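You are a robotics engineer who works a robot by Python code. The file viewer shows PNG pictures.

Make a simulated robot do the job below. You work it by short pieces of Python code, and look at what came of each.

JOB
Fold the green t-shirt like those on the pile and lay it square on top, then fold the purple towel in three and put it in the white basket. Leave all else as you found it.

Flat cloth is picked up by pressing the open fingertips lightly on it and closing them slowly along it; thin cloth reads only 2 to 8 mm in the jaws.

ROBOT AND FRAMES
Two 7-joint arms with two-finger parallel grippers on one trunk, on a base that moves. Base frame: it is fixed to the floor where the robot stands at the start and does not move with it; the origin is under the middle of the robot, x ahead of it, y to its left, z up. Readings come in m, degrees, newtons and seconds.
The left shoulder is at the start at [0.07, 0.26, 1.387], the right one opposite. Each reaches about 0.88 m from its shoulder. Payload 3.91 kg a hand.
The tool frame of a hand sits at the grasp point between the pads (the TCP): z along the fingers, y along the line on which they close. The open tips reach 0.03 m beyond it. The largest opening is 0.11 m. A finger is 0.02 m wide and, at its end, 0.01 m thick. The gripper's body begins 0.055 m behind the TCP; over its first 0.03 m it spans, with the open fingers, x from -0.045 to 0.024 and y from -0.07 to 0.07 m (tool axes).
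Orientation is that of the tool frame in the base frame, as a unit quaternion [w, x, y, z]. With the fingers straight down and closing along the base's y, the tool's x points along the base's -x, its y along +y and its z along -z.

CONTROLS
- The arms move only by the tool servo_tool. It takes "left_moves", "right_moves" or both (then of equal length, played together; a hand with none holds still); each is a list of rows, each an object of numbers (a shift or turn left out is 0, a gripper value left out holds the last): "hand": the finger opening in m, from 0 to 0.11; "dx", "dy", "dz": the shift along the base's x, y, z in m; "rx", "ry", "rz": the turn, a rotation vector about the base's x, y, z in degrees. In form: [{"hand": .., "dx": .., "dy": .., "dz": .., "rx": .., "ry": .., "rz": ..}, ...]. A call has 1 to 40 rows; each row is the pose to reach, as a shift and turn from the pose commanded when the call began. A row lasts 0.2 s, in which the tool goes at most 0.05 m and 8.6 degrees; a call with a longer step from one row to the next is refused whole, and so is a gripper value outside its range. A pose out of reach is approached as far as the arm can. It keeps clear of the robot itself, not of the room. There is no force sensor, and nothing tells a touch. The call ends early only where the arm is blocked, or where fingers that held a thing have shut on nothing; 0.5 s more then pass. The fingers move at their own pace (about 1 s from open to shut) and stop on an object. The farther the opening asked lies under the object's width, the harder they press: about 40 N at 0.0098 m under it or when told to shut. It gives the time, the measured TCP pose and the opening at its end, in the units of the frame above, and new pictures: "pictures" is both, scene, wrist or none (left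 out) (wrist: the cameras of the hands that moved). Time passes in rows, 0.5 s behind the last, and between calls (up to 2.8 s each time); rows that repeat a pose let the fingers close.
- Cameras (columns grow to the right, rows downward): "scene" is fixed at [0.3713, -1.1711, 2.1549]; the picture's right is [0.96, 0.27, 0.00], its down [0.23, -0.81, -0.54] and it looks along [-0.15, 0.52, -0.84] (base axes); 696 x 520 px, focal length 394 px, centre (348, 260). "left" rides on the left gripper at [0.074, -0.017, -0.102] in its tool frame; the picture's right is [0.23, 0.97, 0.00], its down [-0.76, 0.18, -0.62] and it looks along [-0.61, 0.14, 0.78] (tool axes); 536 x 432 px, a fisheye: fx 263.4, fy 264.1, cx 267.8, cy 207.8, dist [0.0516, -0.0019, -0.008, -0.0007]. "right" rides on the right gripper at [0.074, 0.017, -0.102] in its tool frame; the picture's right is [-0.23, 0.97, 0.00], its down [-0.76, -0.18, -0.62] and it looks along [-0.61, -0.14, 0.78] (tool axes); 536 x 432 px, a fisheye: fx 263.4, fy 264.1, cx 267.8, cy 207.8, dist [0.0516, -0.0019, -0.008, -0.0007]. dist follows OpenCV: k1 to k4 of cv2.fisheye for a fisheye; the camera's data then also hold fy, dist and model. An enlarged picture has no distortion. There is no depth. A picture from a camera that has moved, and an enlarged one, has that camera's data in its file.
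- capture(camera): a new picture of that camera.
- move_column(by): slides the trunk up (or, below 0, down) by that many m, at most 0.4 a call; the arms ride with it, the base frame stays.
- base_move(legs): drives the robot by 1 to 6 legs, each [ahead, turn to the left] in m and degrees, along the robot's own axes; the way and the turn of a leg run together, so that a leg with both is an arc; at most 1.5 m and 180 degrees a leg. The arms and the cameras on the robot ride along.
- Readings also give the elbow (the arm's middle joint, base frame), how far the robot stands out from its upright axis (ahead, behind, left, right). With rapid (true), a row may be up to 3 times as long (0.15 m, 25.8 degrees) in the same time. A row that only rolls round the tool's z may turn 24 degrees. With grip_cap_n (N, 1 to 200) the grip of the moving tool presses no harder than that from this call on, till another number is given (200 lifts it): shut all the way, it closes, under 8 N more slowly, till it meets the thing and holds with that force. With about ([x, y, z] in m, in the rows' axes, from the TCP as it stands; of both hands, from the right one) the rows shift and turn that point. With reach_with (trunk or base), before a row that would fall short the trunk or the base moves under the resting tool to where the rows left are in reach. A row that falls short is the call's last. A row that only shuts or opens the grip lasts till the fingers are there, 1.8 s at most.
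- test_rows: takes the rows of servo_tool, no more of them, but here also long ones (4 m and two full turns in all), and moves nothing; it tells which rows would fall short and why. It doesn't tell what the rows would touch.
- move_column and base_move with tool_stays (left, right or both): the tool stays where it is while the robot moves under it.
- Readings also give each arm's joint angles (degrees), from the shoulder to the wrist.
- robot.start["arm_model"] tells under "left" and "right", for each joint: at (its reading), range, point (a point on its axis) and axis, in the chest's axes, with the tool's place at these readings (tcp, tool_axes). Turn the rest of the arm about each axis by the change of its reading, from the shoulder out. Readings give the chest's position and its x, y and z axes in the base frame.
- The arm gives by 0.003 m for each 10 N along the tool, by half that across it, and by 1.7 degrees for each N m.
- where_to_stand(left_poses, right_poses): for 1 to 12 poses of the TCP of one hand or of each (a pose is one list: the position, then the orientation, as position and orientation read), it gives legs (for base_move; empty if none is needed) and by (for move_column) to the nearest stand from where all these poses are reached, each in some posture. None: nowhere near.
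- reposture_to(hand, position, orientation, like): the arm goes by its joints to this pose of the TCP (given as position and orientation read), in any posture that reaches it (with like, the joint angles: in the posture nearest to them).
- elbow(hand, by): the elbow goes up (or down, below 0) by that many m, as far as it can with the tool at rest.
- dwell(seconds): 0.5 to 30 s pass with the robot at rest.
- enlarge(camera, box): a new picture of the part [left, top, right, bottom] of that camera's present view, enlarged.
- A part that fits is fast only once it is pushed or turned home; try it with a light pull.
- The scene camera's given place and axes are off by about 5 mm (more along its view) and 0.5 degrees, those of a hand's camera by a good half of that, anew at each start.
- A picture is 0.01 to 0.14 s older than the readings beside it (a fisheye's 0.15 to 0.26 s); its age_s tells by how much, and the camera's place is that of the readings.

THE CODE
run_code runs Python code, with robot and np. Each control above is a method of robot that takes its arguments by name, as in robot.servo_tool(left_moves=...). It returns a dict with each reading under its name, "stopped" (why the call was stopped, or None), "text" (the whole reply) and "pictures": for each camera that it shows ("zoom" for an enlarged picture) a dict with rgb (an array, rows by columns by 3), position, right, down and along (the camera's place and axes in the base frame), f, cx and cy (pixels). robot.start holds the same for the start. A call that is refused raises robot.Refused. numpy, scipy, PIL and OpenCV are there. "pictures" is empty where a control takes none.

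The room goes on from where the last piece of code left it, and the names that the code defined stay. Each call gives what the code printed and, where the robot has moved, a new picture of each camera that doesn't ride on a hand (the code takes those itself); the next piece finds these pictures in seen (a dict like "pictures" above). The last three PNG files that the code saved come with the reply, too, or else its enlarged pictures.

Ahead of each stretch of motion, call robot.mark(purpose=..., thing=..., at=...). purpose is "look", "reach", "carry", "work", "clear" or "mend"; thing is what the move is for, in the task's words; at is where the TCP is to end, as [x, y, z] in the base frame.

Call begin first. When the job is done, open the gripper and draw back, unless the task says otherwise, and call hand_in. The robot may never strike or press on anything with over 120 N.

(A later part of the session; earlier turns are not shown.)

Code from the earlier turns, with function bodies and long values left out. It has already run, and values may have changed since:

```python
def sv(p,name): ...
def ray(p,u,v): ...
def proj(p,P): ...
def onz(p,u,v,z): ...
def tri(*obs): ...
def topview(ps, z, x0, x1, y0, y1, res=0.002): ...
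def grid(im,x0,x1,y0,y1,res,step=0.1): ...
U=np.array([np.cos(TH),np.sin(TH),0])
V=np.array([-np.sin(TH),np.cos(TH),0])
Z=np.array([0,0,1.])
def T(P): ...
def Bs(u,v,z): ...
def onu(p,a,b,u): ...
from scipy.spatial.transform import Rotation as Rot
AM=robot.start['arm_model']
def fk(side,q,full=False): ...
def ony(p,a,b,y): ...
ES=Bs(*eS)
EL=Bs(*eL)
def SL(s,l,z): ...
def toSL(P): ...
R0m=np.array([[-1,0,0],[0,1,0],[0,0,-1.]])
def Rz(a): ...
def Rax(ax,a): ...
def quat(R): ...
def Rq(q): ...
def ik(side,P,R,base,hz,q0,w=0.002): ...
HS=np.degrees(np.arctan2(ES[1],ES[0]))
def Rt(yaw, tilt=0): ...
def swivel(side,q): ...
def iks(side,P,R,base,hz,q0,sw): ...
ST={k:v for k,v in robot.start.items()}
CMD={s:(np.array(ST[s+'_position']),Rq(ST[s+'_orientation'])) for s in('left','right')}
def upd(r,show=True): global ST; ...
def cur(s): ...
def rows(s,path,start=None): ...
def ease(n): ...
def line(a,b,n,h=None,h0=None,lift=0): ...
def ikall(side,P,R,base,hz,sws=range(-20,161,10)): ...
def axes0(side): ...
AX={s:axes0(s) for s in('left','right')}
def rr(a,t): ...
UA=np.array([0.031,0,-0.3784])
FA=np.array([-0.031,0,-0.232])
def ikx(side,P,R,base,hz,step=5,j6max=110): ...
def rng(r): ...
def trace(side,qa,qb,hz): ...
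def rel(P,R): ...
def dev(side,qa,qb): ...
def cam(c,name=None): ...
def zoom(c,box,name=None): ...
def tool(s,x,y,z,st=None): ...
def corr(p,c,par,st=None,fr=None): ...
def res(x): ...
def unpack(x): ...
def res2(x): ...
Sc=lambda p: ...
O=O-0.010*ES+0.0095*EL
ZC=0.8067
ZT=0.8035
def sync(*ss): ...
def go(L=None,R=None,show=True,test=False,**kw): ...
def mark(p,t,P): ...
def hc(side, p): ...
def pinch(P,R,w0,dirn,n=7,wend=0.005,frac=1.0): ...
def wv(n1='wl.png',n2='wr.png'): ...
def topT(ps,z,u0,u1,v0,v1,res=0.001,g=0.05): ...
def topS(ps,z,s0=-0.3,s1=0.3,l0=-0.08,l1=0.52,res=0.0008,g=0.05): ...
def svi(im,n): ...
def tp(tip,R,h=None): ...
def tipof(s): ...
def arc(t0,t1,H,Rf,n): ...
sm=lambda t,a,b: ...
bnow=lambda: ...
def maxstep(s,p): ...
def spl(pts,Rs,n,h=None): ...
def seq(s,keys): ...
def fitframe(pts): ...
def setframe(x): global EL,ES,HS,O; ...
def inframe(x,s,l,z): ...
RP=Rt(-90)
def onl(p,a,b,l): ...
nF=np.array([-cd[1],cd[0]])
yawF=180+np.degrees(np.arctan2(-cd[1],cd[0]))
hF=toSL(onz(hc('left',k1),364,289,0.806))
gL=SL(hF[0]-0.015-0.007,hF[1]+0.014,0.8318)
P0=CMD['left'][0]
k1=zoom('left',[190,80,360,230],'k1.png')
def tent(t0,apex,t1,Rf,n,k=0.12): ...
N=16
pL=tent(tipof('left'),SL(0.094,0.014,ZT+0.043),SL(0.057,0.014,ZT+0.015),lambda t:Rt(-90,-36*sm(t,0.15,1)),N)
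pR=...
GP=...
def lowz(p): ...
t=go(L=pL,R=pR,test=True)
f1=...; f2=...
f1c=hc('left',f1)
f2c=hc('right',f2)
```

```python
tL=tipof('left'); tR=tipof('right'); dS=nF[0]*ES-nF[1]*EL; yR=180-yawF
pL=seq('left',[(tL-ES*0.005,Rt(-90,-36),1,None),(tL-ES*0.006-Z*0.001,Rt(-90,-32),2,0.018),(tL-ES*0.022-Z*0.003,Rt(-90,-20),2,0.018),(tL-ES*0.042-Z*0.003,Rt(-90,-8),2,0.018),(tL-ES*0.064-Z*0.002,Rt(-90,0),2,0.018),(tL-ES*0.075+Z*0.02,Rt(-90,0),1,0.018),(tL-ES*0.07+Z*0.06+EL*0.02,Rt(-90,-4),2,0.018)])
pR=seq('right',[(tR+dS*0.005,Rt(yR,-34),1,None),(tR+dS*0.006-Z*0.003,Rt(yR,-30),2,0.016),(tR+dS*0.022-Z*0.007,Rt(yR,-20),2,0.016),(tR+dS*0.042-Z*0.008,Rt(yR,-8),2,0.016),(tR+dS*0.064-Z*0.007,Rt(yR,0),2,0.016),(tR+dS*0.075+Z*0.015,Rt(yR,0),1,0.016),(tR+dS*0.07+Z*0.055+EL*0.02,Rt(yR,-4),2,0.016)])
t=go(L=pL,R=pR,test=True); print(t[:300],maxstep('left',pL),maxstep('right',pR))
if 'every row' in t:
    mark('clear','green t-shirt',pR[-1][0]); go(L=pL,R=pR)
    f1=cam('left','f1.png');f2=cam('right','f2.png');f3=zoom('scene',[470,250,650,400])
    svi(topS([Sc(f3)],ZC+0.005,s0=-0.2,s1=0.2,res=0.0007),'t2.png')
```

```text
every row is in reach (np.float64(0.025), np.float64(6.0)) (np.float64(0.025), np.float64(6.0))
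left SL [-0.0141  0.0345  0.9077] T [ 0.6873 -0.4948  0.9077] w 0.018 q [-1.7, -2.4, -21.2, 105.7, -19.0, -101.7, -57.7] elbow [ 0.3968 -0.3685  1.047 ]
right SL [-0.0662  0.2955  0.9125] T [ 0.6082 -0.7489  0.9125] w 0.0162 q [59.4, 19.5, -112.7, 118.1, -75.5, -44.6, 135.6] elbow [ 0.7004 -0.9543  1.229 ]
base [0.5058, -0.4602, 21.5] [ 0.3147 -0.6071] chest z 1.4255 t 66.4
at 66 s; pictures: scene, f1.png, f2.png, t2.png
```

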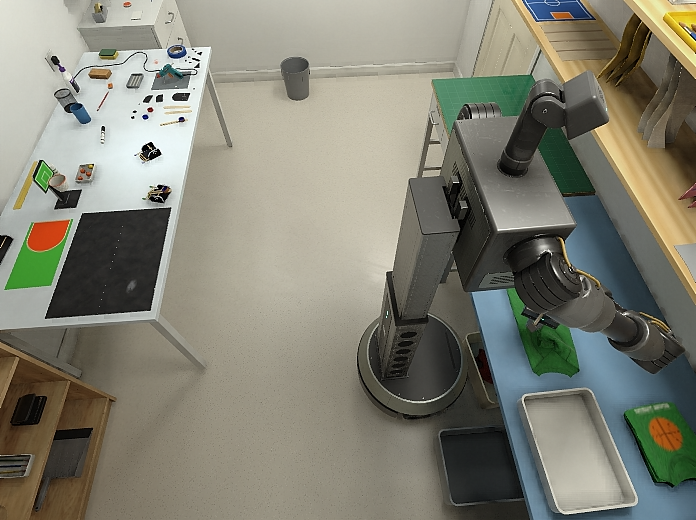

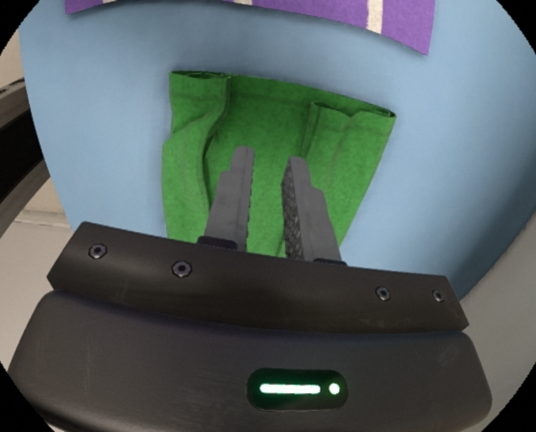

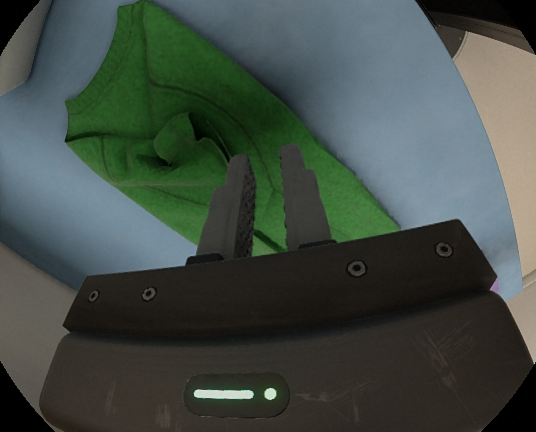

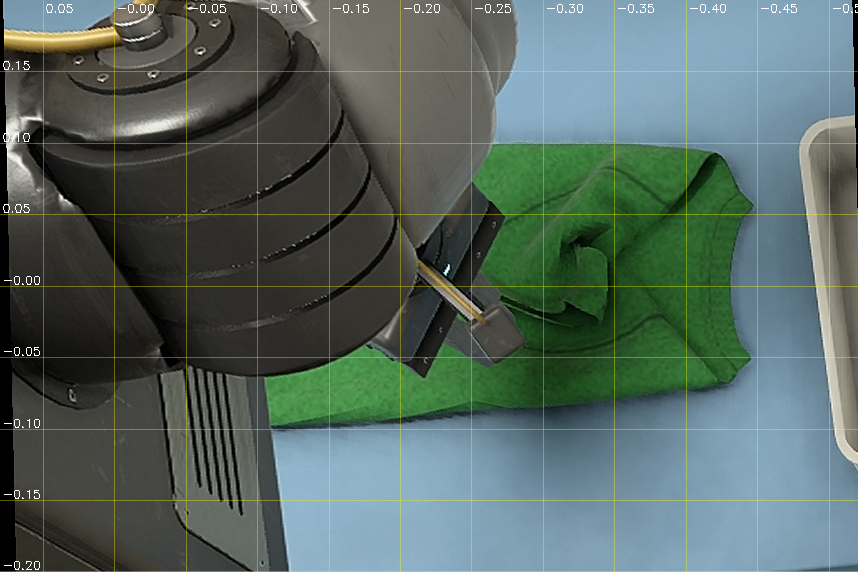

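```python
g2=zoom('right',[100,70,280,230],'g2.png'); g3=zoom('scene',[500,305,616,392],'g3.png'); ST8=ST
svi(topS([hc('left',f1)],ZC+0.003,s0=-0.15,s1=0.15,l0=-0.05,l1=0.25,res=0.0005),'t1.png')
```

```text
at 66 s; pictures: g2.png, g3.png, t1.png
```

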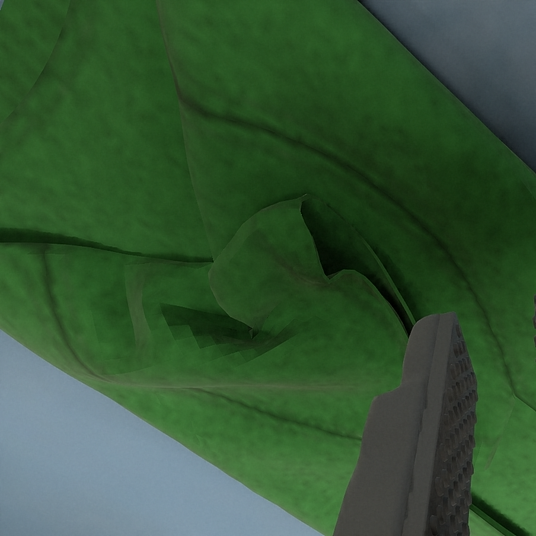

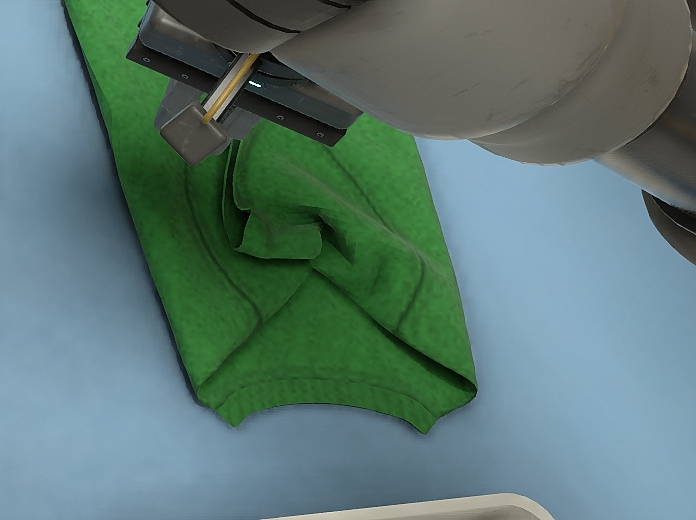

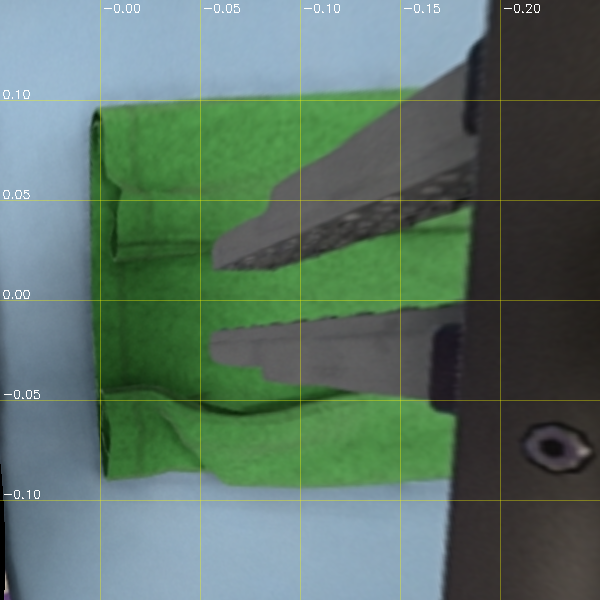

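```python
g2c=hc('right',g2); g3c=Sc(g3)
for n,a,b in [('corner',(303,196),(240,249)),('notch',(328,277),(248,210)),('back',(212,268),(320,255)),('pit',(253,331),(322,213)),('cross',(213,262),(313,262)),('seam',(47,243),(400,330)),('seamN',(183,100),(260,325)),('ridge',(100,376),(423,262))]:
    P,e=tri((g2c,*a),(g3c,*b)); print(n,toSL(P),round(e[0],4))
```

```text
corner [-0.028   0.345   0.8256] 0.001
notch [-0.0264  0.3278  0.8457] 0.0022
back [0.0138 0.3499 0.8288] 0.0014
pit [0.0155 0.3288 0.8394] 0.0019
cross [0.0126 0.3516 0.8247] 0.0005
seam [0.0534 0.3906 0.8207] 0.0008
seamN [-0.0176  0.3847  0.8098] 0.0026
ridge [0.0683 0.3552 0.8402] 0.001
at 66 s; pictures: none, as the robot has not moved
```

```python
def Rp(side,fdeg,pitch,lam=0):
    """fdeg: forward direction (table frame deg); pitch 0=vertical, 90=pointing forward; lam: outward lean of the wrist"""
    sg=1 if side=='left' else -1
    R=Rz(-90*sg)@R0m
    R=Rax([1,0,0],-sg*lam)@R
    R=Rax([0,1,0],-pitch)@R
    return Rz(20.3+fdeg)@R
def dirT(a): a=np.radians(a); return np.cos(a)*U+np.sin(a)*V
def okq(o,j2=-5): q=o['q']; return q[1]>j2 and abs(q[4])<80 and q[3]>14
def under(o):
    pts=np.array([o['E']+(o['J']-o['E'])*k for k in(0,.33,.66,1)]+[o['W']]); uu=pts@U
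    top=max([p[2]+0.06 for p,u_ in zip(pts,uu) if u_>0.78]+[0]); return top<1.225 and o['E'][2]>0.90
PF=Bs(0.913,-1.022,0)   # middle of the pile's fold edge
fD=-83.5
def placepose(side,d,z,pitch,lam,half=0.065):
    sg=1 if side=='left' else -1
    return tp(PF+dirT(fD)*d+dirT(fD+90)*half*sg+Z*z,Rp(side,fD,pitch,lam))
def bs(u,v,h): p=Bs(u,v,0); return (p[0],p[1],20.3+h)
for (bu,bv) in [(0.315,-0.607),(0.325,-0.64)]:
  for h in (-34,-40,-46):
    for hz in (1.15,1.24):
      out=[]
      for side,lam in(('left',-10),('right',25)):
        for d,z,pt in[(0.18,1.07,82),(0.10,0.96,75),(0.01,0.865,62)]:
            P,R,_=placepose(side,d,z,pt,lam)
            out.append(rng([o for o in ikx(side,P,R,bs(bu,bv,h),hz,step=4) if okq(o) and under(o)]))
      print((bu,bv),h,hz,'L',out[:3],'R',out[3:])
```

```text
(0.315, -0.607) -34 1.15 L ['none', [[27, 136]], [[13, 134]]] R [[[19, 160]], [[84, 87]], [[69, 79]]]
(0.315, -0.607) -34 1.24 L ['none', [[36, 127]], [[12, 130]]] R [[[13, 156]], [[25, 131]], [[45, 105]]]
(0.315, -0.607) -40 1.15 L [[[33, 118]], [[7, 127]], [[36, 131]]] R [[[34, 144]], [[54, 113]], [[68, 79]]]
(0.315, -0.607) -40 1.24 L [[[45, 90]], [[8, 114]], [[-2, 120]]] R [[[31, 140]], [[51, 115]], [[66, 89]]]
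(0.315, -0.607) -46 1.15 L [[[7, 108]], [[-2, 120]], [[42, 123]]] R [[[55, 117]], [[71, 95]], 'none']
(0.315, -0.607) -46 1.24 L [[[5, 89]], [[-2, 109]], [[-6, 118]]] R [[[60, 114]], 'none', 'none']
(0.325, -0.64) -34 1.15 L [[[48, 114]], [[16, 123]], [[36, 127]]] R [[[84, 87]], [[71, 98]], [[58, 88]]]
(0.325, -0.64) -34 1.24 L [[[59, 91]], [[21, 115]], [[7, 121]]] R [[[24, 31], [79, 112]], [[87, 98]], [[68, 91]]]
(0.325, -0.64) -40 1.15 L [[[19, 108]], [[6, 121]], [[42, 124]]] R [[[42, 135]], [[81, 88]], [[71, 75]]]
(0.325, -0.64) -40 1.24 L [[[17, 89]], [[7, 110]], [[-2, 119]]] R [[[35, 132]], [[65, 105]], [[75, 83]]]
(0.325, -0.64) -46 1.15 L [[[5, 104]], [[25, 118]], [[50, 121]]] R [[[60, 111]], [[80, 89]], 'none']
(0.325, -0.64) -46 1.24 L [[[3, 90]], [[-2, 108]], [[-7, 117]]] R [[[64, 111]], 'none', 'none']
at 66 s; pictures: none, as the robot has not moved
```

```python
fxA=np.array([O[0],O[1],np.radians(HS)])+np.r_[(0.004*ES)[:2],0]
oB=Bs(0.935,-0.595,0); fxB=np.array([oB[0],oB[1],np.radians(20.3-88.8)])
def stripx(t):
    th=fxA[2]+(fxB[2]-fxA[2])*t
    cA=inframe(fxA,0,0.225,0); cB=inframe(fxB,0,0.225,0); c=cA+(cB-cA)*t
    el=np.array([np.sin(th),-np.cos(th),0]); o=c-0.225*el
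    return np.array([o[0],o[1],th])
for t in np.linspace(0,1,6): x=stripx(t); print([T(inframe(x,s,l,0))[:2].round(3).tolist() for s,l in[(-0.095,0),(0.095,0),(-0.075,0.43),(0.055,0.45),(0.09,0.43)]])
mA=(-0.068,0.15); mB=(0.062,0.285)
keys=[]
for t in (0,0.5,1):
    x=stripx(t); h=np.degrees(x[2])
    keys+=[('rot%.1f'%t,'left',*tp(inframe(x,*mA,0.806),Rz(h)@R0m)[:2],0),('rot%.1f'%t,'right',*tp(inframe(x,*mB,0.807),Rz(h+180)@R0m)[:2],0)]
for side,sg in(('left',-1),('right',1)):
    for lam in (0,12):
        keys+=[('hem%d'%lam,side,*tp(inframe(fxB,0.068*sg,0.022,0.805),Rp(side,1.2,0,lam))[:2],0)]
    keys+=[('apex',side,*tp(inframe(fxB,0.068*sg,0.23,0.96),Rp(side,1.2,30,10))[:2],0),
           ('end',side,*tp(inframe(fxB,0.068*sg,0.40,0.83),Rp(side,1.2,35,10))[:2],0),
           ('end-back',side,*tp(inframe(fxB,0.068*sg,0.40,0.83),Rp(side,1.2,35,10))[:2],0.15),
           ('pick',side,*tp(inframe(fxB,0.068*sg,0.235,0.805),Rp(side,1.2,0,10))[:2],0),
           ('hang',side,*tp(inframe(fxB,0.068*sg,0.25,1.08),Rp(side,1.2,75,10))[:2],0)]
for name,side,P,R,back in keys:
    print(name,side,[(hz,rng([o for o in ikx(side,P,R,bs(0.315-back,-0.607,1.2),hz,step=3) if okq(o,-7) and under(o)])) for hz in(1.425,1.37,1.32)])
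```

```text
[[0.614, -0.452], [0.803, -0.472], [0.589, -0.882], [0.717, -0.916], [0.754, -0.899]]
[[0.689, -0.425], [0.864, -0.498], [0.542, -0.829], [0.655, -0.898], [0.695, -0.893]]
[[0.764, -0.417], [0.911, -0.537], [0.508, -0.763], [0.596, -0.861], [0.636, -0.867]]
[[0.832, -0.429], [0.94, -0.586], [0.489, -0.688], [0.545, -0.807], [0.582, -0.824]]
[[0.89, -0.458], [0.948, -0.639], [0.487, -0.608], [0.508, -0.738], [0.537, -0.765]]
[[0.933, -0.5], [0.937, -0.69], [0.504, -0.529], [0.486, -0.659], [0.507, -0.694]]
rot0.0 left [(1.425, [[-4, 10], [64, 98]]), (1.37, [[-7, 21]]), (1.32, [[103, 103]])]
rot0.0 right [(1.425, [[-10, 13], [64, 142]]), (1.37, [[-6, 20], [94, 145]]), (1.32, [[103, 143]])]
rot0.5 left [(1.425, [[-5, 22], [60, 137]]), (1.37, [[-5, 18], [88, 138]]), (1.32, [[105, 142]])]
rot0.5 right [(1.425, [[-2, 2], [72, 139]]), (1.37, [[-9, 24], [90, 141]]), (1.32, [[108, 145]])]
rot1.0 left [(1.425, [[0, 141]]), (1.37, [[0, 2], [86, 143]]), (1.32, [[1, 13], [100, 146]])]
rot1.0 right [(1.425, [[-1, 1], [69, 132]]), (1.37, [[-10, 26], [94, 131]]), (1.32, [[102, 132]])]
hem0 left [(1.425, 'none'), (1.37, [[49, 67]]), (1.32, [[39, 133]])]
hem12 left [(1.425, 'none'), (1.37, [[16, 128]]), (1.32, [[17, 120]])]
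apex left [(1.425, [[7, 62], [128, 138]]), (1.37, [[3, 3]]), (1.32, [[8, 76]])]
end left [(1.425, [[-69, 4], [63, 79]]), (1.37, [[-60, -23], [40, 73]]), (1.32, [[50, 50]])]
end-back left [(1.425, [[-26, 117]]), (1.37, [[-23, 132]]), (1.32, [[-23, 0], [58, 95]])]
pick left [(1.425, [[-7, 136]]), (1.37, [[-10, 3], [70, 139]]), (1.32, [[-9, 8], [89, 137]])]
hang left [(1.425, 'none'), (1.37, [[-28, -11]]), (1.32, 'none')]
hem0 right [(1.425, 'none'), (1.37, [[42, 78]]), (1.32, [[34, 132]])]
hem12 right [(1.425, 'none'), (1.37, [[16, 127]]), (1.32, [[17, 120]])]
apex right [(1.425, [[5, 61], [129, 139]]), (1.37, 'none'), (1.32, [[-5, 77]])]
end right [(1.425, [[-69, 3], [63, 80]]), (1.37, [[-61, -23], [41, 74]]), (1.32, [[56, 56]])]
end-back right [(1.425, [[-26, 115]]), (1.37, [[-24, 135]]), (1.32, [[-17, 6], [60, 97]])]
pick right [(1.425, [[-7, 136]]), (1.37, [[-10, 3], [71, 134]]), (1.32, [[-6, 8], [90, 137]])]
hang right [(1.425, 'none'), (1.37, [[-40, -27]]), (1.32, 'none')]
at 66 s; pictures: none, as the robot has not moved
```

```python
def turnline(s,tip,R,n,h,lift=0,ang=None):
    a=CMD[s]; b=tp(tip,R); rv=Rot.from_matrix(b[1]@a[1].T).as_rotvec(); out=[]
    for k in range(1,n+1):
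        t=k/n; e=0.8*t+0.2*(1-np.cos(np.pi*t))/2
        out.append((a[0]+(b[0]-a[0])*(1-np.cos(np.pi*t))/2+Z*lift*np.sin(np.pi*t),Rot.from_rotvec(rv*e).as_matrix()@a[1],h))
    return out
sA=SL(mA[0]+0.004,mA[1],0)
pL=turnline('left',sA+Z*0.835,Rt(0),16,0.004)
pR=turnline('right',SL(-0.014,0.342,0.858),Rt(180),16,0.036)
t=go(L=pL,R=pR,test=True); print(t[:300],maxstep('left',pL),maxstep('right',pR))
if 'every row' in t:
    mark('reach','green t-shirt',pR[-1][0]); go(L=pL,R=pR)
    f1=cam('left','f1.png'); g4=zoom('right',[150,80,380,260],'g4.png'); g5=zoom('scene',[500,305,616,392],'g5.png')
```

```text
every row is in reach (np.float64(0.013), np.float64(6.3)) (np.float64(0.007), np.float64(8.3))
left SL [-0.0634  0.1505  0.8644] T [ 0.6262 -0.605   0.8644] w 0.0041 q [3.4, -1.3, -53.4, 93.4, 16.2, -96.8, 30.0] elbow [ 0.42  -0.375  1.05 ]
right SL [-0.013   0.3418  0.8881] T [ 0.6563 -0.8005  0.8881] w 0.0362 q [68.5, 25.8, -124.9, 109.4, -52.5, -32.2, -4.0] elbow [ 0.7133 -0.9974  1.28  ]
base [0.5058, -0.4602, 21.5] [ 0.3147 -0.6071] chest z 1.4255 t 70.1
at 70 s; pictures: scene, f1.png, g4.png, g5.png
```

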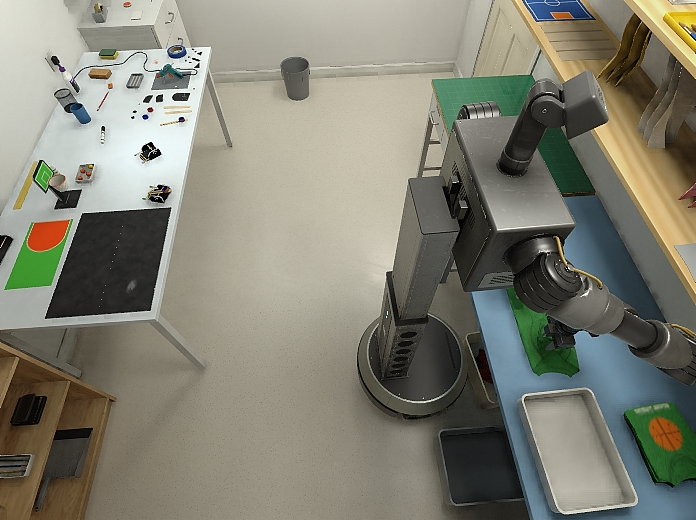

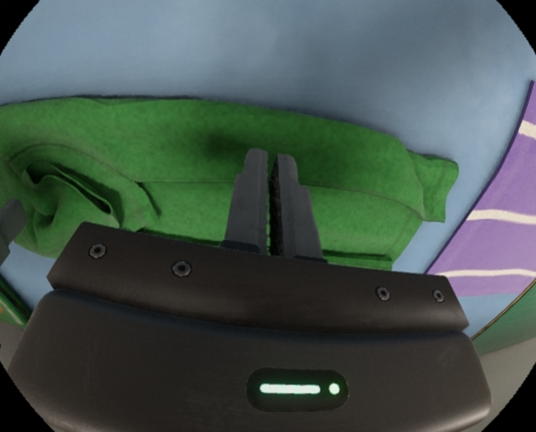

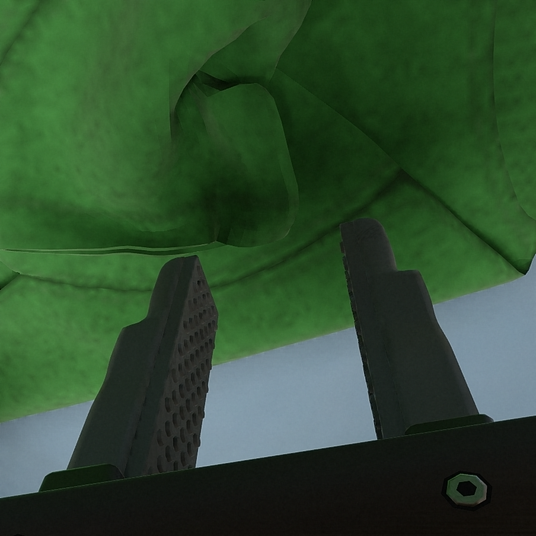

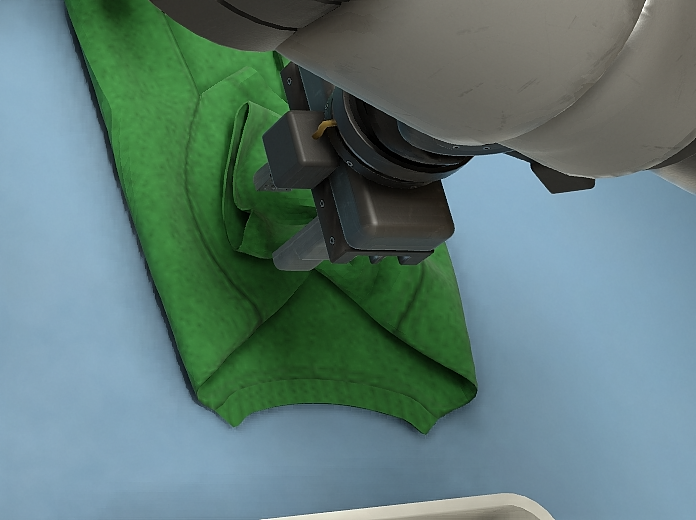

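```python
g4c=hc('right',g4)
print(toSL(onz(g4c,298,200,0.827)),toSL(onz(g4c,280,238,0.825)),toSL(onz(g4c,262,86,0.828)),toSL(onz(g4c,218,241,0.842)))
print('flap',[toSL(onz(hc('left',f1),*q,0.809)) for q in[(290,110),(305,185),(200,182)]])
g=SL(-0.011,0.341,0.8145); R180=Rt(180)
pR=seq('right',[(g+Z*0.012,R180,3,0.036),(g,R180,2,0.036)])+pinch(tp(g,R180)[0],R180,0.036,EL,n=5,frac=0.2)
sA=SL(-0.069,0.15,0)
pL=seq('left',[(sA+Z*0.812,Rt(0),3,0.004),(sA+Z*0.8045,Rt(0),2,0.004)]); pL+=[pL[-1]]*(len(pR)-len(pL))
mark('mend','green t-shirt',pR[-1][0]); go(L=pL,R=pR)
g4=zoom('right',[150,60,380,240],'g4.png'); g5=zoom('scene',[500,305,616,392],'g5.png')
```

```text
[-0.0076  0.3501  0.827 ] [-0.0199  0.3415  0.825 ] [0.0266 0.3469 0.828 ] [-0.0086  0.325   0.842 ]
flap [array([-0.0922,  0.144 ,  0.809 ]), array([-0.0414,  0.1189,  0.809 ]), array([-0.0274,  0.1934,  0.809 ])]
left SL [-0.0676  0.1499  0.8351] T [ 0.6221 -0.604   0.8351] w 0.0041 q [2.1, -2.0, -52.1, 88.4, 15.8, -91.3, 29.0] elbow [ 0.4123 -0.3785  1.049 ]
right SL [-0.0104  0.3435  0.8447] T [ 0.6588 -0.8025  0.8447] w 0.0023 q [63.5, 25.1, -125.3, 101.1, -46.9, -31.9, -11.5] elbow [ 0.7007 -0.9938  1.252 ]
base [0.5058, -0.4602, 21.5] [ 0.3147 -0.6071] chest z 1.4255 t 78.7
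at 79 s; pictures: scene, g4.png, g5.png
```

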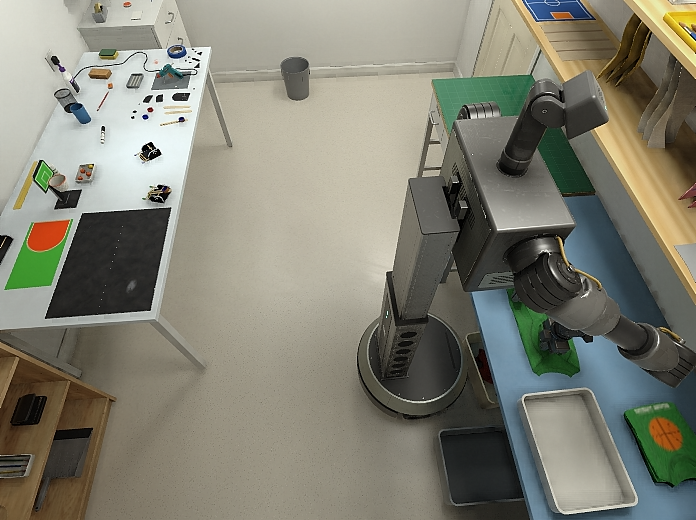

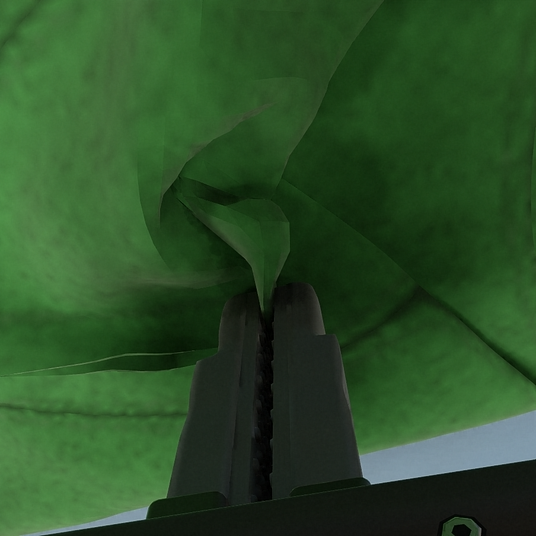

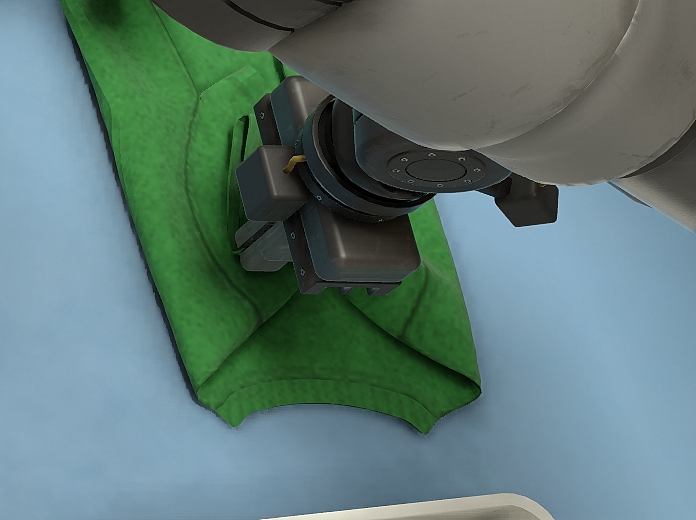

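```python
t0=tipof('right')
pR=spl([t0,t0-ES*0.018+Z*0.009+EL*0.002,t0-ES*0.04+Z*0.002+EL*0.002],[R180]*3,5)
mark('mend','green t-shirt',pR[-1][0]); go(R=pR)
g4=zoom('right',[120,10,400,230],'g4.png'); g5=zoom('scene',[500,305,616,392],'g5.png')
```

```text
left SL [-0.0676  0.1498  0.835 ] T [ 0.6221 -0.6039  0.835 ] w 0.0041 q [2.0, -2.0, -52.1, 88.4, 15.8, -91.3, 29.0] elbow [ 0.4123 -0.3785  1.049 ]
right SL [-0.0503  0.3457  0.8463] T [ 0.6188 -0.8005  0.8463] w 0.0023 q [59.4, 26.6, -122.8, 106.4, -50.0, -38.6, -8.9] elbow [ 0.6846 -1.0028  1.233 ]
base [0.5058, -0.4602, 21.5] [ 0.3147 -0.6071] chest z 1.4257 t 80.2
at 80 s; pictures: scene, g4.png, g5.png
```

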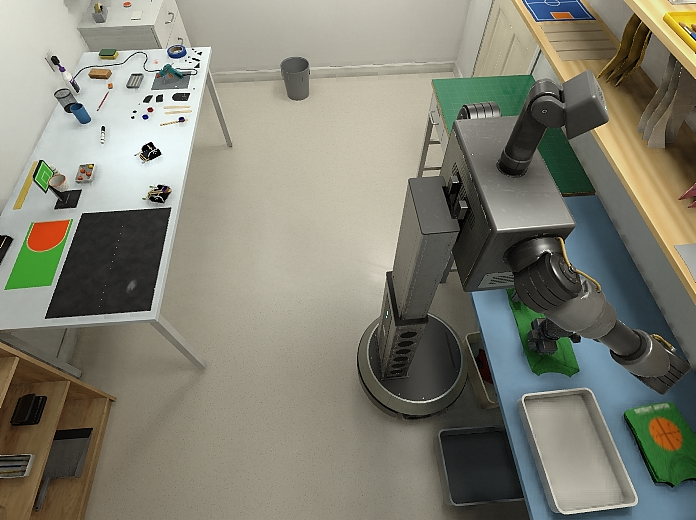

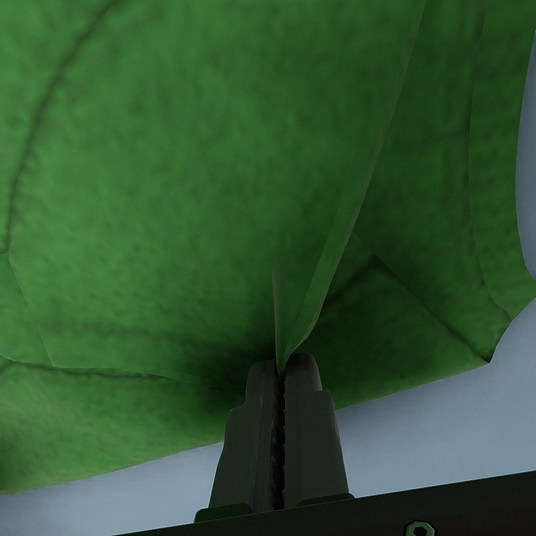

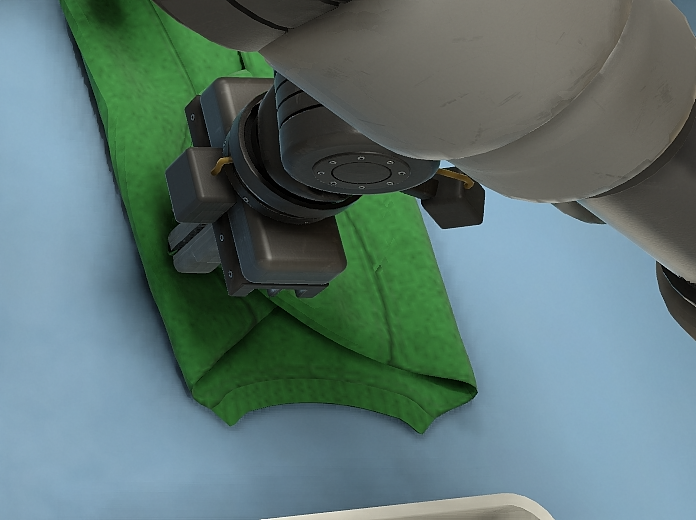

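```python
t0=tipof('right'); sB=SL(0.07,0.256,0)
pR=seq('right',[(t0,R180,1,0.02),(t0+Z*0.02,R180,1,None),(t0*[1,1,0]*0.6+sB*0.4+Z*0.846,R180,2,0.012),(sB+Z*0.826,R180,3,0.004),(sB+Z*0.81,R180,1,None),(sB+Z*0.8043,R180,1,None)])
oB=Bs(0.937,-0.60,0); fxB=np.array([oB[0],oB[1],np.radians(20.3-88.8)])
def stripx(t):
    th=fxA[2]+(fxB[2]-fxA[2])*t
    cA=inframe(fxA,0,0.225,0); cB=inframe(fxB,0,0.225,0); c=cA+(cB-cA)*t+(-V*0.02+U*0.01)*np.sin(np.pi*t)
    el=np.array([np.sin(th),-np.cos(th),0]); o=c-0.225*el
    return np.array([o[0],o[1],th])
def carrypath(P,R,ts):
    out=[]; c0=np.array([fxA[0],fxA[1],0])
    for t in ts:
        x=stripx(min(t,1)); Rr=Rz(np.degrees(x[2]-fxA[2])); out.append((np.array([x[0],x[1],0])+Rr@(P-c0),Rr@R,None))
    return out
ts=ease(18); rL=carrypath(*CMD['left'],ts); rR=carrypath(*pR[-1][:2],ts)
print(go(L=[(*CMD['left'],None)]*len(pR)+rL,R=pR+rR,test=True)[:400],maxstep('left',rL),maxstep('right',pR+rR))
```

```text
every row is in reach (np.float64(0.014), np.float64(5.9)) (np.float64(0.031), np.float64(5.9))
at 80 s; pictures: scene
```

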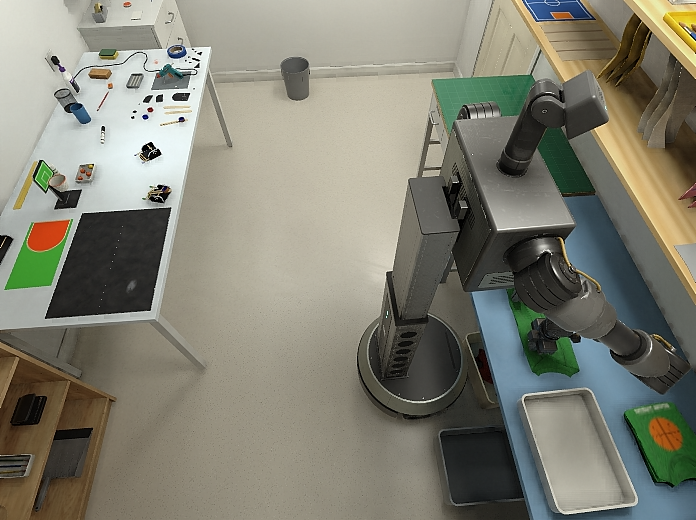

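```python
mark('reach','green t-shirt',pR[-1][0]); go(R=pR)
print('lag',cur('left')[0]-CMD['left'][0],cur('right')[0]-CMD['right'][0])
m1=cam('left');m2=cam('right')
mark('work','green t-shirt',rR[-1][0]); go(L=rL[:6],R=rR[:6])
m3=cam('left');m4=cam('right')
svi(np.vstack([np.hstack([m1['rgb'],m3['rgb']]),np.hstack([m2['rgb'],m4['rgb']])]),'m.png')
f3=zoom('scene',[470,250,650,400],'f3.png')
```

```text
left SL [-0.0677  0.15    0.835 ] T [ 0.6219 -0.6041  0.835 ] w 0.0041 q [2.0, -2.0, -52.1, 88.4, 15.8, -91.3, 29.0] elbow [ 0.4119 -0.3795  1.049 ]
right SL [0.0709 0.2556 0.8353] T [ 0.7488 -0.7236  0.8353] w 0.0038 q [63.2, 12.4, -117.8, 78.5, -52.1, -19.2, -16.7] elbow [ 0.719 -0.91   1.243]
base [0.5058, -0.4602, 21.5] [ 0.3147 -0.6071] chest z 1.4256 t 87.7
lag [0.0012 0.0003 0.0005] [0.0007 0.0006 0.001 ]
left SL [-0.0169  0.1178  0.8348] T [ 0.6759 -0.5773  0.8348] w 0.0041 q [4.4, -4.0, -39.2, 84.7, 1.4, -90.7, 6.9] elbow [ 0.4316 -0.3868  1.052 ]
right SL [0.0676 0.2699 0.8353] T [ 0.7441 -0.7374  0.8353] w 0.0038 q [59.9, 16.1, -111.3, 80.1, -55.3, -23.6, 3.6] elbow [ 0.7071 -0.9333  1.23  ]
base [0.5058, -0.4602, 21.5] [ 0.3147 -0.6071] chest z 1.4255 t 89.3
at 90 s; pictures: scene, m.png, f3.png
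```

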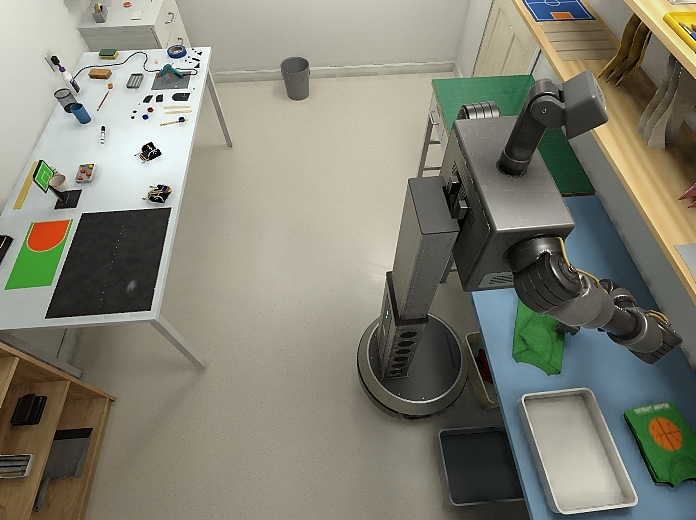

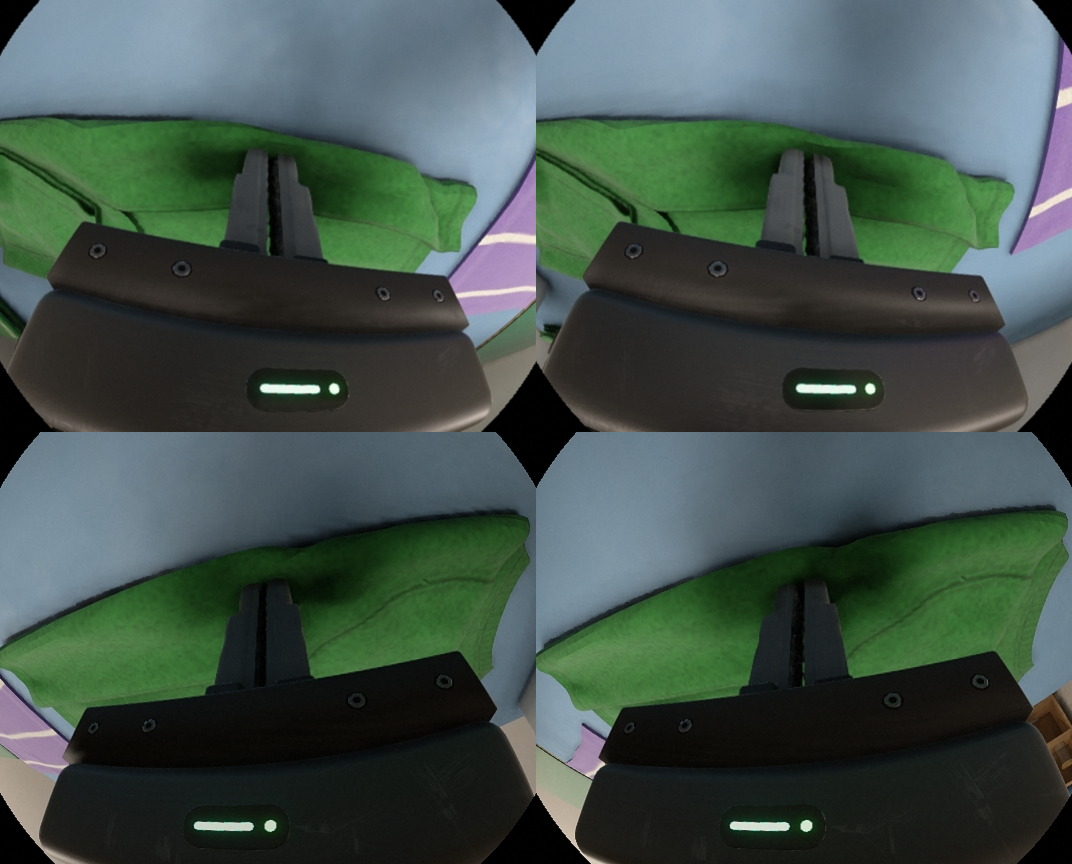

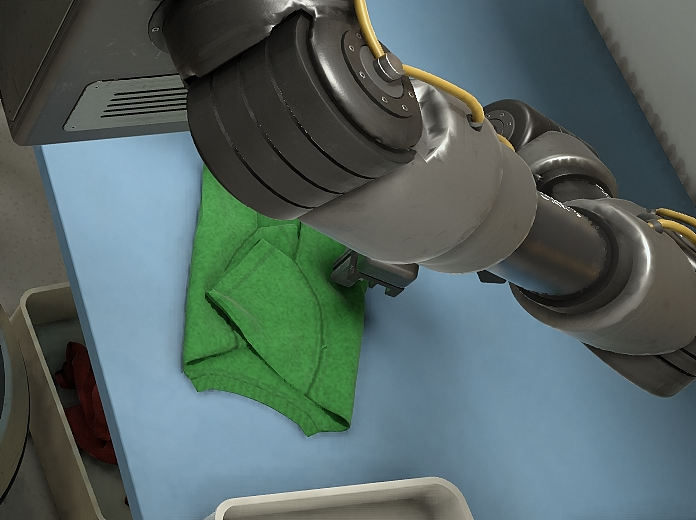

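```python
go(L=rL[6:],R=rR[6:])
setframe(fxB)
m3=cam('left');m4=cam('right')
svi(np.hstack([m3['rgb'],m4['rgb']]),'m.png')
f3=zoom('scene',[470,250,650,400],'f3.png')
```

```text
left SL [0.088  0.0595 0.8348] T [ 0.7863 -0.5304  0.8348] w 0.0041 q [18.6, -5.5, -22.3, 66.5, -30.6, -85.5, -36.4] elbow [ 0.5265 -0.3867  1.079 ]
right SL [0.0006 0.2106 0.8351] T [ 0.6836 -0.6715  0.8351] w 0.0038 q [48.9, 10.9, -97.1, 82.4, -68.0, -37.9, 66.3] elbow [ 0.6722 -0.898   1.175 ]
base [0.5058, -0.4602, 21.5] [ 0.3147 -0.6071] chest z 1.4258 t 92.3
frame [ 0.937 -0.6    0.   ] -68.5
at 92 s; pictures: scene, m.png, f3.png
```

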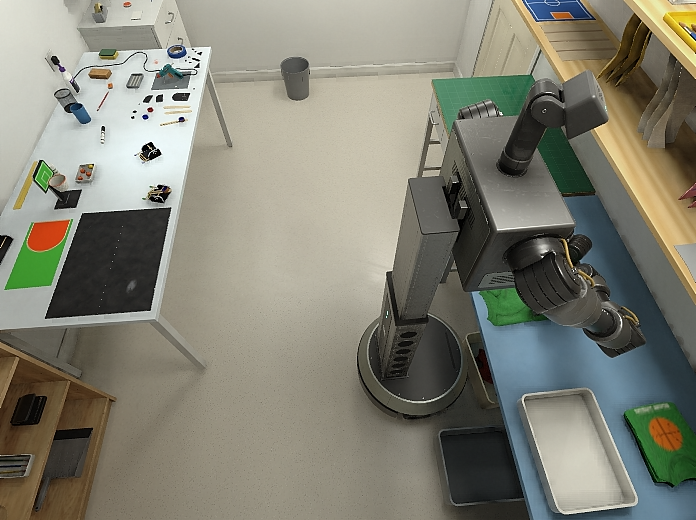

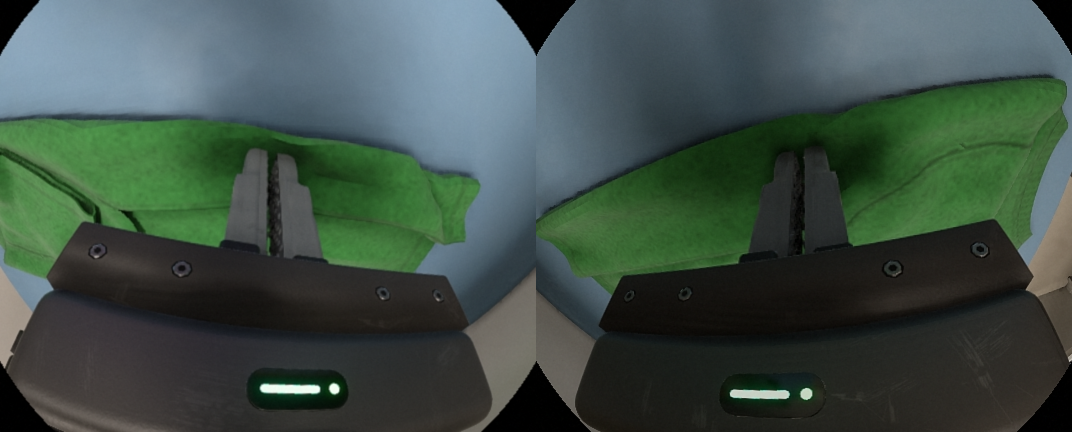

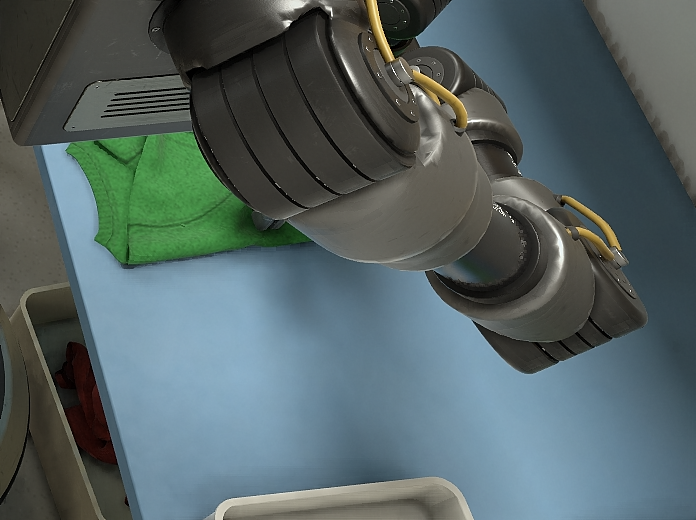

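```python
print(swivel('left',ST['left_joint angles']),swivel('right',ST['right_joint angles']))
pts3=[(0.022,0.0),(0.08,0.06),(0.14,0.12),(0.22,0.16),(0.30,0.11),(0.381,0.028),(0.45,0.022)]
for hz in (1.37,1.34):
  for lam in (10,22):
    for pit in ([0,15,30,45,40,30,5],[0,20,40,55,50,40,10]):
      out=[]
      for (l,h),p in zip(pts3,pit):
        P,R,_=tp(SL(-0.068,l,ZT+h),Rp('left',1.2,p,lam))
        out.append(rng([o for o in ikx('left',P,R,bnow(),hz,step=2) if okq(o,-7) and under(o)]))
      print(hz,lam,pit,out)
```

```text
7.690172257037203 89.48756313898281
1.37 10 [0, 15, 30, 45, 40, 30, 5] [[[25, 117], [144, 148]], [[4, 97]], [[3, 22], [80, 145]], [[28, 97]], [[53, 89]], [[-50, -13], [40, 83]], [[-36, 38], [95, 104]]]
1.37 10 [0, 20, 40, 55, 50, 40, 10] [[[25, 117], [144, 148]], [[-2, 144]], [[-9, 147]], [[-23, -5], [61, 111]], [[-41, -25], [94, 94]], [[-66, -15], [45, 79]], [[-17, 57]]]
1.37 22 [0, 15, 30, 45, 40, 30, 5] [[[13, 136]], [[2, 127]], [[21, 135]], [[-8, -8], [15, 15], [38, 38], [120, 120]], [[-9, -9], [26, 26], [91, 91]], [[-51, 48], [107, 113]], [[1, 99]]]
1.37 22 [0, 20, 40, 55, 50, 40, 10] [[[13, 136]], [[0, 138]], [[-10, 127]], [[-12, 24], [47, 47], [106, 124]], [[-42, 29], [88, 107]], [[-63, 27], [82, 96]], [[-50, 84]]]
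1.34 10 [0, 15, 30, 45, 40, 30, 5] [[[22, 127]], [[67, 100]], [[-3, 40], [95, 146]], [[17, 17], [42, 104]], [[27, 27], [51, 91]], [[-52, -38], [28, 82]], [[-37, 52]]]
1.34 10 [0, 20, 40, 55, 50, 40, 10] [[[22, 127]], [[6, 7], [55, 144]], [[34, 47], [106, 148]], 'none', 'none', [[-58, -22], [51, 78]], [[-28, 48]]]
1.34 22 [0, 15, 30, 45, 40, 30, 5] [[[11, 125]], [[42, 120]], [[-6, -6], [50, 135]], [[-18, -2], [54, 132]], [[-29, 8], [66, 122]], [[-43, 24], [89, 106]], [[-37, -37], [-3, -3], [57, 57], [85, 85]]]
1.34 22 [0, 20, 40, 55, 50, 40, 10] [[[11, 125]], [[22, 139]], [[-8, 131]], [[-23, 13], [113, 113]], [[-7, -7], [104, 104]], [[-58, 7], [77, 95]], [[59, 88]]]
at 92 s; pictures: none, as the robot has not moved
```

```python
def ik5(side,P,R,base,hz,n=165,j6max=110):
    ax=AX[side]; Rb=Rz(base[2]); b=np.array([base[0],base[1],hz])
    p=Rb.T@(np.array(P)-b); R7=Rb.T@R@R0m.T; z7=R7[:,2]
    S=np.array([0.0698,0.2602 if side=='left' else -0.2601,0]); W=p+z7*0.19; D=W-S; d=np.linalg.norm(D); a=D/d
    t5=np.radians(np.linspace(-82,82,n)); R5=rr(ax[4],t5); F=FA+R5@np.array([0,0,-0.0776])
    # |UA+R4 F|=d
    k=ax[3]; Fp=F-np.outer(F@k,k); A=Fp@UA; B=np.cross(k,Fp)@UA; C=(d*d-UA@UA-np.sum(F*F,1))/2
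    m=np.abs(C)<np.hypot(A,B); 
    if not m.any(): return []
    t5=t5[m];R5=R5[m];F=F[m]; t4=np.arctan2(B[m],A[m])+np.arccos(C[m]/np.hypot(A[m],B[m])); R4=rr(k,t4)
    w=UA+np.einsum('nij,nj->ni',R4,F); w/=np.linalg.norm(w,axis=1)[:,None]
    c=np.cross(w,a); s=np.linalg.norm(c,axis=1); Ra=Rot.from_rotvec(c/s[:,None]*np.arctan2(s,w@a)[:,None]).as_matrix()
    a6=np.einsum('nij,j->ni',Ra@R4@R5,ax[5]); par=a6@a; pp=a6-np.outer(par,a)
    A=pp@z7;B=np.cross(a,pp)@z7;C=-par*(a@z7); H=np.hypot(A,B); m=np.abs(C)<H; out=[]
    rg=np.array(AM[side]['range'],float); rg[5]=[-j6max,j6max]
    for sg in(1,-1):
        if not m.any(): break
        ps=np.arctan2(B[m],A[m])+sg*np.arccos(C[m]/H[m]); R3=rr(a,ps)@Ra[m]; R5w=R3@R4[m]@R5[m]
        e=Rot.from_matrix(R3).as_euler('YXZ'); Rw=np.transpose(R5w,(0,2,1))@R7; e2=Rot.from_matrix(Rw).as_euler('YZX')
        zz=Rw[:,:,2]; j6=np.arctan2(zz[:,0],zz[:,2])*ax[5][1]; Rr=rr(ax[5],-j6)@Rw; j7=np.arctan2(Rr[:,1,0],Rr[:,0,0])*ax[6][2]
        Q=np.degrees(np.c_[e[:,0]*ax[0][1],e[:,1]*ax[1][0],e[:,2]*ax[2][2],t4[m],t5[m],j6,j7])
        E=R3@UA; J=E+np.einsum('nij,j->ni',R3@R4[m],FA)
        ee=E-np.outer(E@a,a); dn=-Z+a*a[2]; dn/=np.linalg.norm(dn); o_=np.cross(a,dn)*(1 if side=='left' else -1)
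        sw=np.degrees(np.arctan2(ee@o_,ee@dn))
        for i in np.nonzero(np.all((Q>rg[:,0]+1)&(Q<rg[:,1]-1),1))[0]:
            out.append(dict(q=Q[i],sw=sw[i],E=Rb@(S+E[i])+b,J=Rb@(S+J[i])+b,W=Rb@W+b))
    return out
def ikb(side,P,R,base,hz,j6max=110): return sorted(ik5(side,P,R,base,hz,j6max=j6max)+ikx(side,P,R,base,hz,step=4,j6max=j6max),key=lambda o:o['sw'])
r=ik5('right',*cur('right'),bnow(),1.4258); print([np.round(o['q']).tolist() for o in r if abs(o['sw']-89.5)<1.5])
for hz in (1.37,1.34):
  for lam in (5,14):
    for pit in ([0,15,30,42,38,28,15],[0,20,38,50,48,38,20]):
      out=[]
      for (l,h),p in zip(pts3,pit):
        P,R,_=tp(SL(-0.068,l,ZT+h),Rp('left',1.2,p,lam))
        out.append(rng([o for o in ikb('left',P,R,bnow(),hz) if okq(o,-7) and under(o)]))
      print(hz,lam,pit,out)
```

```text
[[49.0, 11.0, -97.0, 82.0, -68.0, -38.0, 66.0]]
1.37 5 [0, 15, 30, 42, 38, 28, 15] [[[38, 78]], [[0, 22], [58, 94]], [[4, 42], [101, 146]], [[10, 106]], [[14, 96]], [[-50, -34], [22, 78]], [[-10, 65]]]
1.37 5 [0, 20, 38, 50, 48, 38, 20] [[[38, 78]], [[0, 146]], [[40, 53], [111, 141]], [[33, 109]], [[-43, -22]], [[-62, -26], [39, 77]], [[-62, -55], [0, 65]]]
1.37 14 [0, 15, 30, 42, 38, 28, 15] [[[18, 111], [135, 151]], [[4, 110]], [[-2, 0], [57, 143]], [[23, 110]], [[-34, -14], [39, 106]], [[-53, 6], [60, 92]], [[-59, -28], [26, 68]]]
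1.37 14 [0, 20, 38, 50, 48, 38, 20] [[[18, 111], [135, 151]], [[-1, 143]], [[-10, 141]], [[-23, 6], [59, 119]], [[-44, 2], [56, 106]], [[-65, 0], [56, 88]], [[-68, -21], [33, 74]]]
1.34 5 [0, 15, 30, 42, 38, 28, 15] [[[30, 137]], [[1, 6], [79, 98]], [[0, 54], [111, 147]], [[-5, 107]], [[0, 98]], [[6, 80]], [[-26, 67]]]
1.34 5 [0, 20, 38, 50, 48, 38, 20] [[[30, 137]], [[3, 10], [72, 148]], [[15, 68], [124, 143]], [[19, 110]], [[-38, -31]], [[-61, -35], [54, 75]], [[-15, 66]]]
1.34 14 [0, 15, 30, 42, 38, 28, 15] [[[18, 125]], [[58, 102]], [[-6, 25], [81, 146]], [[-8, 110]], [[13, 106]], [[-51, -18], [35, 90]], [[-11, 72]]]
1.34 14 [0, 20, 38, 50, 48, 38, 20] [[[18, 125]], [[42, 143]], [[-6, 147]], [[-18, -16], [36, 119]], [[-43, -10], [42, 106]], [[-64, -11], [43, 87]], [[-66, -45], [8, 74]]]
at 92 s; pictures: none, as the robot has not moved
```

```python
def rise_line(s,tip,R,n,h,up=0.015):
    a=tp(tipof(s)+Z*up,CMD[s][1])
    return [(a[0],a[1],None)]+[(P,R_,h) for P,R_,_ in line(a[:2],tp(tip,R)[:2],n)]
pL=rise_line('left',SL(-0.068,0.07,ZT+0.108),Rp('left',1.2,20,8),7,0.032)
pR=rise_line('right',SL(0.068,0.07,ZT+0.108),Rp('right',1.2,20,8),7,0.032)
t=go(L=pL,R=pR,test=True); print(t[:300],maxstep('left',pL),maxstep('right',pR))
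def elbow_to(side,sw):
    r=[o for o in ikb(side,*cur(side),bnow(),ST['chest position'][2])]
    o=min(r,key=lambda o:abs(o['sw']-sw)); dz=o['E'][2]-ST[side+'_elbow'][2]
    print(side,'now',round(swivel(side,ST[side+'_joint angles'])),'want',round(o['sw']),np.round(o['q']),'dz',round(dz,3),rng(r)); return float(dz)
if 'every row' in t:
    mark('reach','green t-shirt',SL(0.068,0.022,0.834)); go(L=pL,R=pR)
    upd(robot.move_column(by=-0.055)); sync()
    elbow_to('left',70); elbow_to('right',70)
    m3=cam('left');m4=cam('right'); svi(np.hstack([m3['rgb'],m4['rgb']]),'m.png')
```

```text
every row is in reach (np.float64(0.021), np.float64(3.9)) (np.float64(0.036), np.float64(3.9))
left SL [-0.0719  0.0796  0.9389] T [ 0.8559 -0.5297  0.9389] w 0.0319 q [18.5, -2.3, -20.7, 85.9, -33.2, -81.2, -36.4] elbow [ 0.5273 -0.3646  1.077 ]
right SL [0.0719 0.0785 0.9392] T [ 0.8601 -0.6735  0.9392] w 0.0319 q [62.0, 17.6, -93.4, 84.2, -54.6, -38.1, 52.0] elbow [ 0.7173 -0.9403  1.251 ]
base [0.5057, -0.4603, 21.5] [ 0.3146 -0.6072] chest z 1.4259 t 94.5
left SL [-0.072   0.0791  0.8839] T [ 0.8564 -0.5296  0.8839] w 0.0319 q [18.6, -2.3, -20.6, 85.8, -32.8, -81.2, -37.0] elbow [ 0.5269 -0.3655  1.022 ]
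right SL [0.0725 0.0787 0.8847] T [ 0.8598 -0.6742  0.8847] w 0.0319 q [62.1, 17.7, -93.5, 84.3, -54.5, -38.1, 52.1] elbow [ 0.717  -0.9412  1.196 ]
base [0.5058, -0.4602, 21.5] [ 0.3147 -0.6071] chest z 1.371 t 95.7
left now 9 want 71 [ 48.  15. -69.  81. -63. -50.  37.] dz 0.109 [[-28, 145]]
right now 95 want 69 [ 47.  17. -66.  82. -64. -51.  35.] dz -0.07 [[-29, 145]]
at 96 s; pictures: scene, m.png
```

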